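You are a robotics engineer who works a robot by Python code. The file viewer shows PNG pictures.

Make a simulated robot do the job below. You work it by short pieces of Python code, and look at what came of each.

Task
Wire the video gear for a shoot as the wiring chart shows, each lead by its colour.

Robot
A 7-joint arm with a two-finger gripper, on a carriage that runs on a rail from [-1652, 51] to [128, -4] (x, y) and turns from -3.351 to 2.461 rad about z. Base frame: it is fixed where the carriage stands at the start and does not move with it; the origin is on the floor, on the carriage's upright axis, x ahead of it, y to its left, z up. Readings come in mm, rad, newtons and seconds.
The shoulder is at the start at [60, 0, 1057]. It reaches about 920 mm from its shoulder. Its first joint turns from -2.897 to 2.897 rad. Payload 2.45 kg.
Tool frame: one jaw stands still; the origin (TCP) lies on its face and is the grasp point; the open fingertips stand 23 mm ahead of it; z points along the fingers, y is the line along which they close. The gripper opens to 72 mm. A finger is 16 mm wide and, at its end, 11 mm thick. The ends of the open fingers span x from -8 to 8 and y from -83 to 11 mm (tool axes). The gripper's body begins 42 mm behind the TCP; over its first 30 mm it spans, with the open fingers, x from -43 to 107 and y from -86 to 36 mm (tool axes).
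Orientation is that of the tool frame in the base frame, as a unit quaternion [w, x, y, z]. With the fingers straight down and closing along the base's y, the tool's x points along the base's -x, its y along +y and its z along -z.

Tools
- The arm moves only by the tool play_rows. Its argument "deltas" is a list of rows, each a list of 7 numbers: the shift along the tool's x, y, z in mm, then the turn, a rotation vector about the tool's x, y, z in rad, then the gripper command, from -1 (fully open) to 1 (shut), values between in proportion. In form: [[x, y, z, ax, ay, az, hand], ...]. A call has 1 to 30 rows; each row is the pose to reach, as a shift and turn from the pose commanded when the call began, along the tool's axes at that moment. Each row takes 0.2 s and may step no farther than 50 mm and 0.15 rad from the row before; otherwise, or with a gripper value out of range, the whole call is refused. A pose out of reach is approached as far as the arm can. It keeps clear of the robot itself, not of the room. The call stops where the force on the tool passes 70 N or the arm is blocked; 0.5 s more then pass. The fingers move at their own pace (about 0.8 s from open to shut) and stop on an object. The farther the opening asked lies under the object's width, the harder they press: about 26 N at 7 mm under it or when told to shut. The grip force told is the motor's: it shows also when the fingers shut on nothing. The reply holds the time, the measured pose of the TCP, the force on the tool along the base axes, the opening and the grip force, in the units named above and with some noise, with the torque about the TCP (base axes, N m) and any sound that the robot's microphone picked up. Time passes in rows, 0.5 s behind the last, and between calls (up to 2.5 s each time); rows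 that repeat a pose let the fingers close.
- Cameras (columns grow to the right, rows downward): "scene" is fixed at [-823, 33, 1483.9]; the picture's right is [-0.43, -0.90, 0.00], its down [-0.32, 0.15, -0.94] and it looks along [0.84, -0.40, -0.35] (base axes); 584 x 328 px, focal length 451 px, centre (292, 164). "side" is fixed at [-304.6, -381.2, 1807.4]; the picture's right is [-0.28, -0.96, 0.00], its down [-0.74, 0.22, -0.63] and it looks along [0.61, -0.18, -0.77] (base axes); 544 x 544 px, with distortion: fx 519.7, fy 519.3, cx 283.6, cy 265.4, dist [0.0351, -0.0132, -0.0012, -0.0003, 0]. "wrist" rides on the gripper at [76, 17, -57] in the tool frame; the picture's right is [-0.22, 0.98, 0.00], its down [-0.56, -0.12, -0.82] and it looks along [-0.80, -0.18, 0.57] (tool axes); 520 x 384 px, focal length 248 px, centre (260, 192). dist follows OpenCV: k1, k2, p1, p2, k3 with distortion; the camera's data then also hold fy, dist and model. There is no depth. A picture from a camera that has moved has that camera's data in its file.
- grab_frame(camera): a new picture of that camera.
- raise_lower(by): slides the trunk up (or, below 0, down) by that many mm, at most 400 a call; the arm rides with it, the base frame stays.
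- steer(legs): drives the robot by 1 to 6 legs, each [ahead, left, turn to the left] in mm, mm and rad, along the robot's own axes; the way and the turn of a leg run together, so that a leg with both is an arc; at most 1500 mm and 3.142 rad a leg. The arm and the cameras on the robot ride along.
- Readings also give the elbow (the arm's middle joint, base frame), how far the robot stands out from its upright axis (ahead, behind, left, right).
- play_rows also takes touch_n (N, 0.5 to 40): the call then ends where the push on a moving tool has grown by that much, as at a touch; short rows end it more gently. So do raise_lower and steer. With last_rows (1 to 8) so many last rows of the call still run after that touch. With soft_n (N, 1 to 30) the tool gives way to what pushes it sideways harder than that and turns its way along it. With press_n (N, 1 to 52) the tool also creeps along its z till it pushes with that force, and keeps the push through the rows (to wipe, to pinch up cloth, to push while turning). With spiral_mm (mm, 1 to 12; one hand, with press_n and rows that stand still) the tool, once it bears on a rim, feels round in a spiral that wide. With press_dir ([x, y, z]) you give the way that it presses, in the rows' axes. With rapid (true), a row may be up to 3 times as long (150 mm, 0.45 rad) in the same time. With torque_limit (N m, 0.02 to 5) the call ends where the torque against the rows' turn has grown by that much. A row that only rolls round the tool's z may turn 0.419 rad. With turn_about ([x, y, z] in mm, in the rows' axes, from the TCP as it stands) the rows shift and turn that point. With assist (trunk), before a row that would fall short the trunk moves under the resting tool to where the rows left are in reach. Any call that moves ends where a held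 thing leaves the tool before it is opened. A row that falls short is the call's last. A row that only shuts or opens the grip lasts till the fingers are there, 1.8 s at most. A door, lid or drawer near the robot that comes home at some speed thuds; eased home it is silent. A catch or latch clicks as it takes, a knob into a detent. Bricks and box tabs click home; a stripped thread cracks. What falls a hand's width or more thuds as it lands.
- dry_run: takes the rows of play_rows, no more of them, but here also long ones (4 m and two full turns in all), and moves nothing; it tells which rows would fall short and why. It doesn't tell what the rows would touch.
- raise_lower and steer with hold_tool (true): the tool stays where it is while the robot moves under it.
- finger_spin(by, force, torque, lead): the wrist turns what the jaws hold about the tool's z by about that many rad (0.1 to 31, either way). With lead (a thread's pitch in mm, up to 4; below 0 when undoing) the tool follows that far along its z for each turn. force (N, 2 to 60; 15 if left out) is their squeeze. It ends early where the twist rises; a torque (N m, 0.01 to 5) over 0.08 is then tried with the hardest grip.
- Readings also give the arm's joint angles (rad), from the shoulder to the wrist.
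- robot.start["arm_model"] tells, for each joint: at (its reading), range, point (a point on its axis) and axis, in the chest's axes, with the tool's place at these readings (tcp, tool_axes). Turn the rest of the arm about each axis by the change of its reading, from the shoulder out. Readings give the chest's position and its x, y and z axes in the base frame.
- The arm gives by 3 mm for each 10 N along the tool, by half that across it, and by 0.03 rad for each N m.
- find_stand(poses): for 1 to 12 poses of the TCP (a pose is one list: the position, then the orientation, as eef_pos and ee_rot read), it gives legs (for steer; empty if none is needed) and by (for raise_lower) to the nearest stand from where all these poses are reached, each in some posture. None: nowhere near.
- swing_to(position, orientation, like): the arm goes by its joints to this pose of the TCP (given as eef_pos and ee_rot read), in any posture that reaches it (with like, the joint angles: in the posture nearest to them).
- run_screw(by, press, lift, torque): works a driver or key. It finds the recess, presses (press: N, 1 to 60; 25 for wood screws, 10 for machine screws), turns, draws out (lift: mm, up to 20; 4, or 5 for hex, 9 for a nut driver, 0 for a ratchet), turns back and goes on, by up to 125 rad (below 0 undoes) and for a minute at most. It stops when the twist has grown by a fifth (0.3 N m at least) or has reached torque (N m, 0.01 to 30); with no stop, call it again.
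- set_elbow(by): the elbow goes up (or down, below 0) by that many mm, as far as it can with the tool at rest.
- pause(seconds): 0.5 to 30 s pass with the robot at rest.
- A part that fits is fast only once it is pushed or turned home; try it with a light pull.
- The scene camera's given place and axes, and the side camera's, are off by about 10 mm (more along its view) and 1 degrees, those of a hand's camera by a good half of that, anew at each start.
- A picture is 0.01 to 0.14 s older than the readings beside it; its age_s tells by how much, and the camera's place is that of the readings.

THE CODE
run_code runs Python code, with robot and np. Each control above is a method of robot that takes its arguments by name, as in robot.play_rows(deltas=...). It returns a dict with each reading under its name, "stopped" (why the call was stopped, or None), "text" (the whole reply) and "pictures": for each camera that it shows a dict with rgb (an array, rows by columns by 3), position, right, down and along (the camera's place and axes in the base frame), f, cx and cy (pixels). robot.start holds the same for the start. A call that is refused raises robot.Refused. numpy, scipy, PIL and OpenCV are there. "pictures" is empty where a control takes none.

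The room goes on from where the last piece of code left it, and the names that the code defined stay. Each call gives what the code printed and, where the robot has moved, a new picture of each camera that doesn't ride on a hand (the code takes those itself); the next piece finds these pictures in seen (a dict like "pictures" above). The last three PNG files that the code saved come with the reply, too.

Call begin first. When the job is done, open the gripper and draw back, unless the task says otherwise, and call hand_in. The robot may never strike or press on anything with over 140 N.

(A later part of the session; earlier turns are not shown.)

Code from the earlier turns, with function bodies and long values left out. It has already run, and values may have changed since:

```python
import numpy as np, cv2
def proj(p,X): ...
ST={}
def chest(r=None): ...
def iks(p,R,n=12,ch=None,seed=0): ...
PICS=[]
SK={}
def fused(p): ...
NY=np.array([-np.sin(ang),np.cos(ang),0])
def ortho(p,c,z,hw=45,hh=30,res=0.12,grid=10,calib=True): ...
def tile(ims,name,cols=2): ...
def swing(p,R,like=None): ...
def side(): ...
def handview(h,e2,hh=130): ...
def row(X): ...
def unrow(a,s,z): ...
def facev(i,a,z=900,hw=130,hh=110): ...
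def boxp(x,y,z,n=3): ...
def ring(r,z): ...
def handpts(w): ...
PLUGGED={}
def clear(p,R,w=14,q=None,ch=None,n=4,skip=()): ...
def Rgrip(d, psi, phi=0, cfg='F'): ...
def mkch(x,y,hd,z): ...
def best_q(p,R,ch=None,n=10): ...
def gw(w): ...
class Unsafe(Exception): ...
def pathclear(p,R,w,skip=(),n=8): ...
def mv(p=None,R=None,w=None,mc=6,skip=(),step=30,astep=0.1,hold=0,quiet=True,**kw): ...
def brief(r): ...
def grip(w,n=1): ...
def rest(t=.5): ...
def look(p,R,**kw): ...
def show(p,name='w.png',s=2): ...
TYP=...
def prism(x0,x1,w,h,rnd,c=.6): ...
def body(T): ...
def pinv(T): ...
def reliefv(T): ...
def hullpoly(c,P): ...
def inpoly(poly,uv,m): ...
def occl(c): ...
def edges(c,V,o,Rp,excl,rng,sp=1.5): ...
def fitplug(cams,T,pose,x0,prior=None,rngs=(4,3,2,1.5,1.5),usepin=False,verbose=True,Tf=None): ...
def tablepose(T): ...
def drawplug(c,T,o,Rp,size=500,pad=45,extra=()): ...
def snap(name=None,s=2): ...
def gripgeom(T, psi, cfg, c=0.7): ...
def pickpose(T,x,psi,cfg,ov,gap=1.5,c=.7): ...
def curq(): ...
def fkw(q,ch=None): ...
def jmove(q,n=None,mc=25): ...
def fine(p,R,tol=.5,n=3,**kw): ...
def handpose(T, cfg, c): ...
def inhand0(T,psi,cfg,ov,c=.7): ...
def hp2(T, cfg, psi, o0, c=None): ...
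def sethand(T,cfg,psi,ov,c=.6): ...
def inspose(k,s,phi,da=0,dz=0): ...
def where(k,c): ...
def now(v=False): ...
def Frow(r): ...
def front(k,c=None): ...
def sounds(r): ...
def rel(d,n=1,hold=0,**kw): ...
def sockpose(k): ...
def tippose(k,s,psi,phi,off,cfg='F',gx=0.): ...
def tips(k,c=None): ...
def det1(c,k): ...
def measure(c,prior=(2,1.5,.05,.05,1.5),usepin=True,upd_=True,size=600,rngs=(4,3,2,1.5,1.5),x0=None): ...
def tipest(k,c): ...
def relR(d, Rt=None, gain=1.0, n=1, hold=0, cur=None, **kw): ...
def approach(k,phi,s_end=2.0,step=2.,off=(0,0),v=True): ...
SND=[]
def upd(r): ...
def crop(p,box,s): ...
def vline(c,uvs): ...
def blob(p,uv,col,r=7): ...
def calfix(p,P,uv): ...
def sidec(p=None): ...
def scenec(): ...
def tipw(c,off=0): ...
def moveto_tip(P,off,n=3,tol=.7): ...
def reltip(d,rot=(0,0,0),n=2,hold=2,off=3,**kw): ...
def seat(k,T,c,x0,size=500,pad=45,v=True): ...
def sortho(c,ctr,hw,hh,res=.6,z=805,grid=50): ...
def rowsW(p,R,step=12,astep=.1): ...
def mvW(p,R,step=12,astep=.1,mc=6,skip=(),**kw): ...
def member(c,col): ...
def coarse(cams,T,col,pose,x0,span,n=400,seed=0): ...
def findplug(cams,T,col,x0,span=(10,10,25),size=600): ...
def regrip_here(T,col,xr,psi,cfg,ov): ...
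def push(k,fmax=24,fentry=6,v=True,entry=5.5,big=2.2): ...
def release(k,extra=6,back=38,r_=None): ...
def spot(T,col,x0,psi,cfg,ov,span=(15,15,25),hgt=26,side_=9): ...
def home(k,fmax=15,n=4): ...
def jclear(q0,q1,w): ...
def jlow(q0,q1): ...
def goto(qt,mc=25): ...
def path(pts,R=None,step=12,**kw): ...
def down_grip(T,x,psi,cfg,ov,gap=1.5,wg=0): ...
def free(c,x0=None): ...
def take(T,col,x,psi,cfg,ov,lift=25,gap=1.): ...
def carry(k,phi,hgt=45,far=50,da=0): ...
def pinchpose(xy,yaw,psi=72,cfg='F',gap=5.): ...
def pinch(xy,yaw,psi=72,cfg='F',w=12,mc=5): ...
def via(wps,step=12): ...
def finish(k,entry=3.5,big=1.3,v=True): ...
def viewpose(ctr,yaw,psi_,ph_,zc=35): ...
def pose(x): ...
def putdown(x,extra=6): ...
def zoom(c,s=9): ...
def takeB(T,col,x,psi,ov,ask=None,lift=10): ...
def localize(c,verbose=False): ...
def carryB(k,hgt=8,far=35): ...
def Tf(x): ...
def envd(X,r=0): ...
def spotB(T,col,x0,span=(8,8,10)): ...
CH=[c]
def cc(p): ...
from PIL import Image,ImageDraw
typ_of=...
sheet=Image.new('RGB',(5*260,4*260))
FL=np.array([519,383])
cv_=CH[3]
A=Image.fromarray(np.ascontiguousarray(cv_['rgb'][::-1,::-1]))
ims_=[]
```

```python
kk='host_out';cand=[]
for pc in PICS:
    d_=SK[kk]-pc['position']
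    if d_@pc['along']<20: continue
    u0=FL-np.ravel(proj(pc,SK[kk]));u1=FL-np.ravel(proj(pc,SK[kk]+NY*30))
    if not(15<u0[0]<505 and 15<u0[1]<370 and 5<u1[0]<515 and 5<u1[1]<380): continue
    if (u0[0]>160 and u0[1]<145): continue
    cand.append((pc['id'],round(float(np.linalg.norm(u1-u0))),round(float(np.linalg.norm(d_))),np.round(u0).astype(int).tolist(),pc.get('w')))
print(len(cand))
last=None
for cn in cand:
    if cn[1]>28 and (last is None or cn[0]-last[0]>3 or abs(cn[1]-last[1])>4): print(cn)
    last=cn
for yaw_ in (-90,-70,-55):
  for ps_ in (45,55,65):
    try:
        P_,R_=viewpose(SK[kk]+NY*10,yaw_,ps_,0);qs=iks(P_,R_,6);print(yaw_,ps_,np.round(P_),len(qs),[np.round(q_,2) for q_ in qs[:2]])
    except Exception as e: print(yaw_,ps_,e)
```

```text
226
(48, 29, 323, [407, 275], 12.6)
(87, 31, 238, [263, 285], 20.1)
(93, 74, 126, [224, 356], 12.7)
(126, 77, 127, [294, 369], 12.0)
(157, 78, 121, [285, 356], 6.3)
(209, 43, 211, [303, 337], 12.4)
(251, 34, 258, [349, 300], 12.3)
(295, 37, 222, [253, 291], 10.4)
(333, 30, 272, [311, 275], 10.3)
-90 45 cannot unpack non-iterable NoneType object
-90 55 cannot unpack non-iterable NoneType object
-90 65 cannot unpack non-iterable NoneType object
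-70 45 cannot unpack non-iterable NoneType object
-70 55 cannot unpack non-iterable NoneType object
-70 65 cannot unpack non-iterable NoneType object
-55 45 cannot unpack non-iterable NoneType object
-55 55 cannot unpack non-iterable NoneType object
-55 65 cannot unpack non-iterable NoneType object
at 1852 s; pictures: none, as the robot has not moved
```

```python
ids=[cn[0] for cn in cand if cn[1]>28];print(ids)
sel=[cn for cn in cand if cn[0] in (125,126,135,145,150,156,157,170,209,220,295,300)]
sheet=Image.new('RGB',(4*320,3*320));P0=dict(PLUGGED)
for i_,cn in enumerate(sel):
    pc=PICS[cn[0]];u0=FL-np.ravel(proj(cc(pc),SK[kk]));hw_=max(24,cn[1]*.8)
    try:
        xs,_im=seat(kk,TYP['jack'],cc(pc),0,v=False)
    except Exception as e: xs=np.full(5,np.nan)
    print(cn,np.round(xs,1))
    im_=Image.fromarray(np.ascontiguousarray(pc['rgb'][::-1,::-1])).transform((320,320),Image.EXTENT,(u0[0]-hw_*1.2,u0[1]-hw_,u0[0]+hw_*.8,u0[1]+hw_),Image.BICUBIC)
    ImageDraw.Draw(im_).text((4,4),str(cn[0]),fill=(0,0,255));sheet.paste(im_,((i_%4)*320,(i_//4)*320))
sheet.save('sheet.png')
```

```text
[48, 49, 50, 51, 52, 61, 62, 63, 65, 66, 67, 68, 69, 70, 71, 73, 74, 75, 76, 77, 78, 81, 87, 88, 93, 94, 95, 126, 127, 128, 129, 130, 131, 132, 133, 134, 135, 136, 137, 138, 139, 140, 141, 142, 143, 157, 158, 159, 160, 161, 162, 163, 164, 165, 166, 167, 168, 169, 170, 171, 172, 173, 174, 175, 176, 177, 178, 179, 180, 181, 182, 183, 184, 185, 186, 187, 188, 189, 190, 191, 192, 209, 210, 211, 212, 213, 214, 215, 216, 217, 218, 219, 220, 221, 222, 223, 224, 225, 226, 227, 228, 229, 230, 231, 232, 233, 234, 235, 236, 237, 238, 239, 240, 241, 251, 252, 253, 254, 255, 256, 257, 258, 259, 260, 261, 262, 263, 264, 265, 266, 267, 268, 269, 270, 271, 272, 273, 274, 275, 276, 277, 278, 279, 280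, 281, 282, 283, 284, 295, 296, 297, 298, 299, 300, 301, 302, 303, 304, 305, 306, 307, 308, 309, 310, 311, 312, 313, 314, 315, 316, 317, 318, 319, 333, 334, 335, 336, 337, 338, 339, 340, 341, 342, 343, 344, 345, 346, 347, 348, 349, 350, 351, 352, 353, 354, 355, 356, 357, 358]
(126, 77, 127, [294, 369], 12.0) [ 0.3 -1.7 -0.  -0.   0.2]
(135, 76, 122, [291, 352], 12.0) [ 1.5 -1.1  0.  -0.1  0.2]
(157, 78, 121, [285, 356], 6.3) [ 0.6 -1.7  0.1  0.  -0.1]
(170, 80, 121, [293, 363], 12.9) [ 1.4 -0.1  0.3 -0.   0.2]
(209, 43, 211, [303, 337], 12.4) [-0.2 -0.1 -0.   0.1  0.4]
(220, 43, 198, [318, 300], 12.4) [ 0.1 -0.2 -0.3  0.1 -0.4]
(295, 37, 222, [253, 291], 10.4) [-0.9 -0.   0.   0.1  0. ]
(300, 37, 214, [260, 270], 10.4) [-0.6  0.2  0.2  0.1  0.2]
at 1852 s; pictures: sheet.png
```

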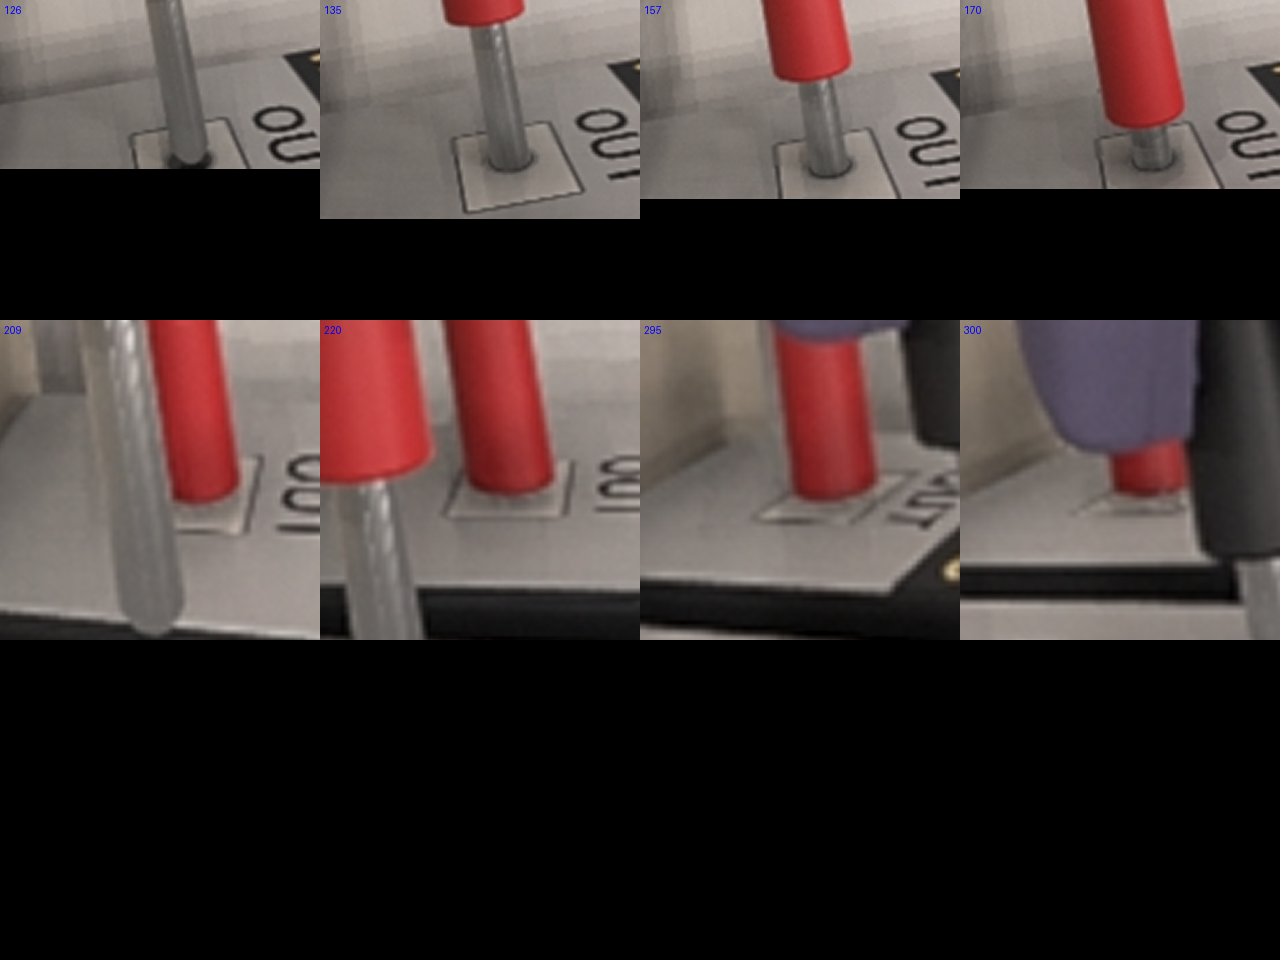

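```python
mv(ST['p']+[30,90,90],step=20,touch_n=5,mc=20)
grip(72)
mv(np.array([250,-300,1180.]),step=25,touch_n=5,mc=20);rest();brief(ST['r']);print(curq())
s1=robot.grab_frame(camera='side')['pictures']['side'];s0=robot.start['pictures']['side']
e1=robot.grab_frame(camera='scene')['pictures']['scene'];e0=robot.start['pictures']['scene']
up=lambda a,s:cv2.resize(np.ascontiguousarray(a),None,fx=s,fy=s,interpolation=cv2.INTER_CUBIC)
Image.fromarray(np.hstack([up(s0['rgb'][10:540,150:544],1.8),up(s1['rgb'][10:540,150:544],1.8)])).save('cmp.png')
Image.fromarray(up(e1['rgb'][30:190,335:465],6)).save('chart.png')
```

```text
t=1871.3 p=[249.9, -300.2, 1184.0] F=[0.7, -0.7, -0.3] M=[0.0, -0.01, -0.03] w=71.6 gf=0.1
t=1871.8 p=[249.8, -300.3, 1184.0] F=[-0.1, -0.7, 0.1] M=[-0.01, 0.01, -0.02] w=71.6 gf=0.1 mean force: [-0.15, 0.12, 0.15]
[ 0.648 -0.367  0.154  2.136 -0.408  1.272  0.009]
at 1872 s; pictures: scene, side, cmp.png, chart.png
```

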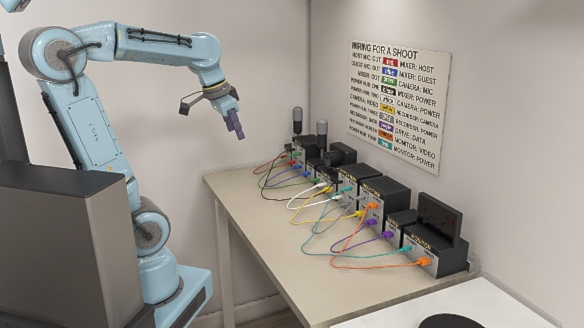

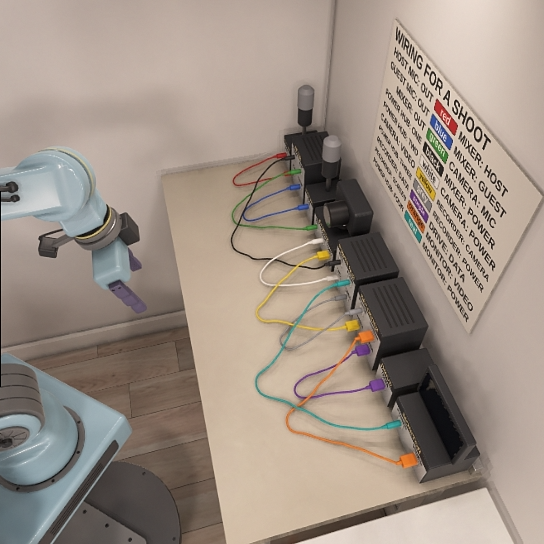

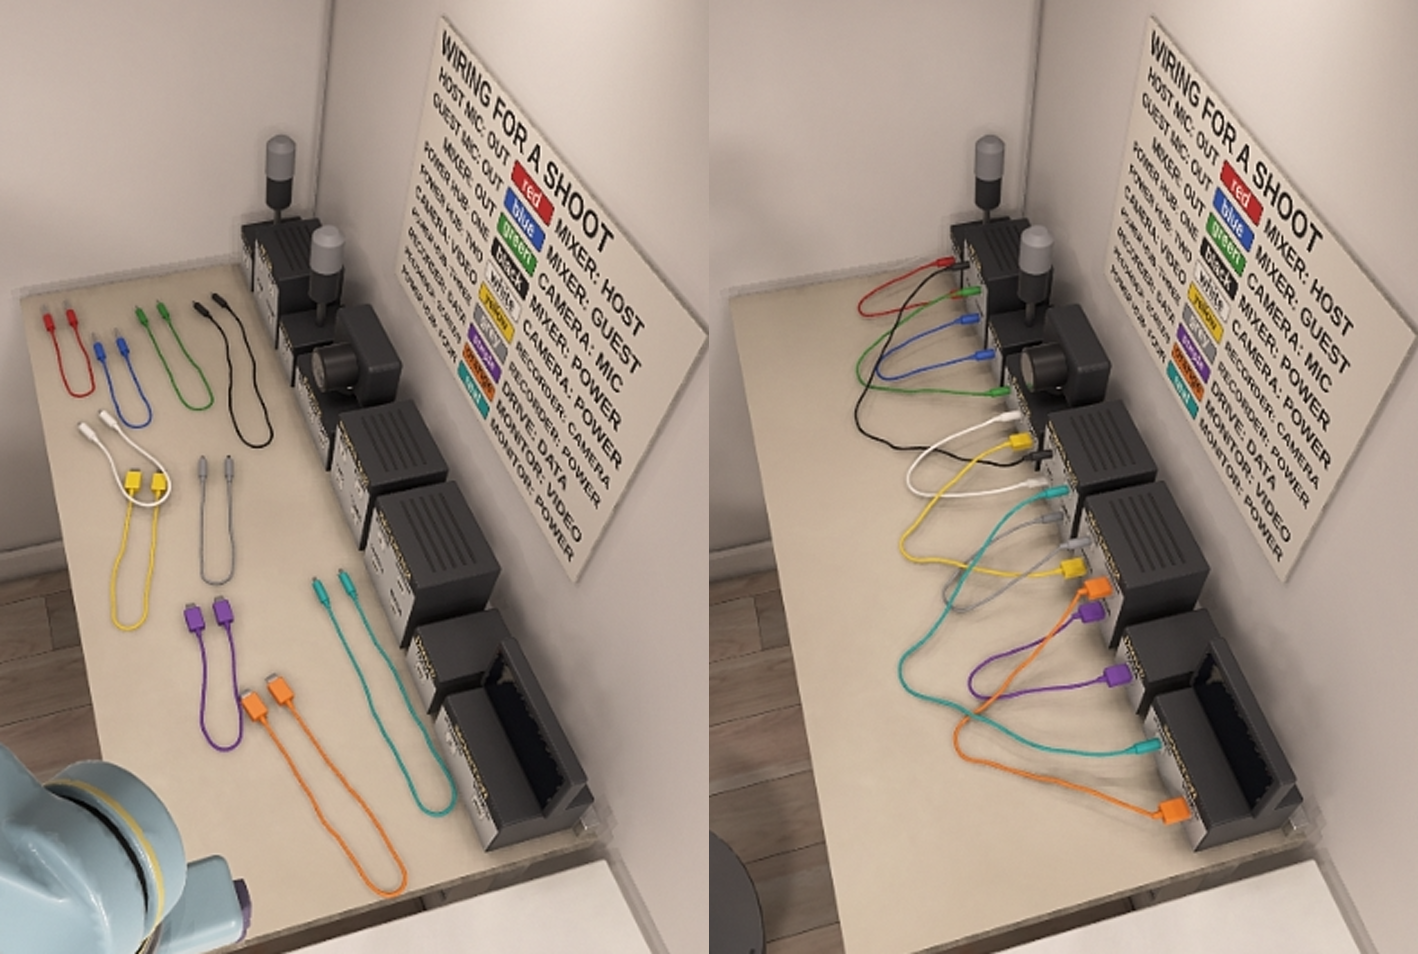

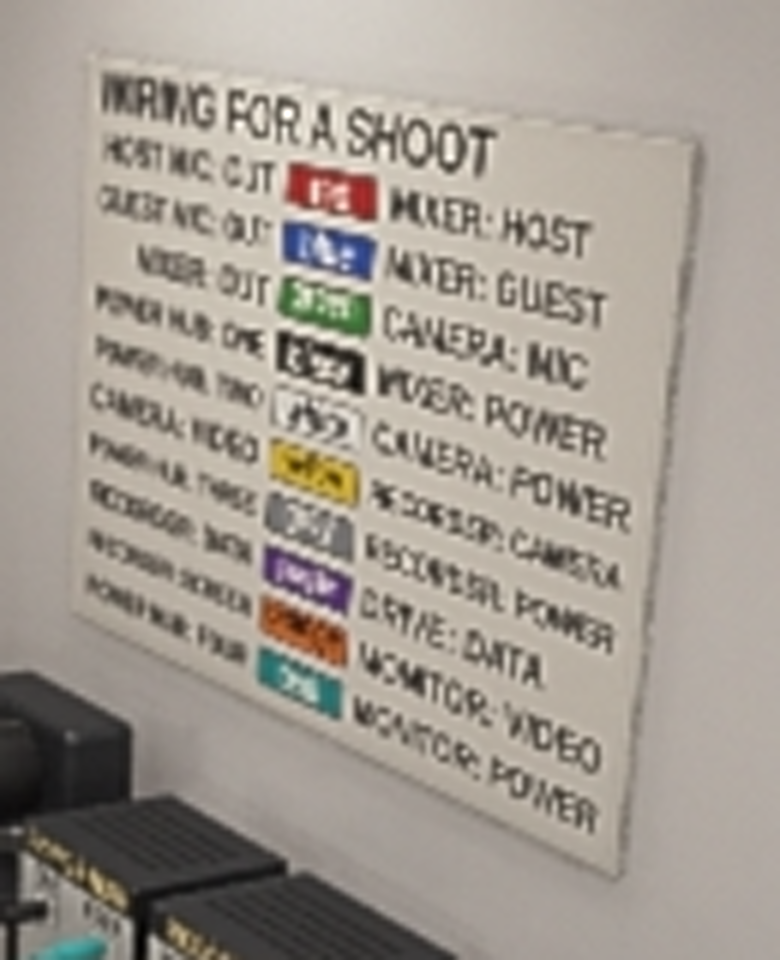

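Request:
hand_in()

```text
Handed in.
```

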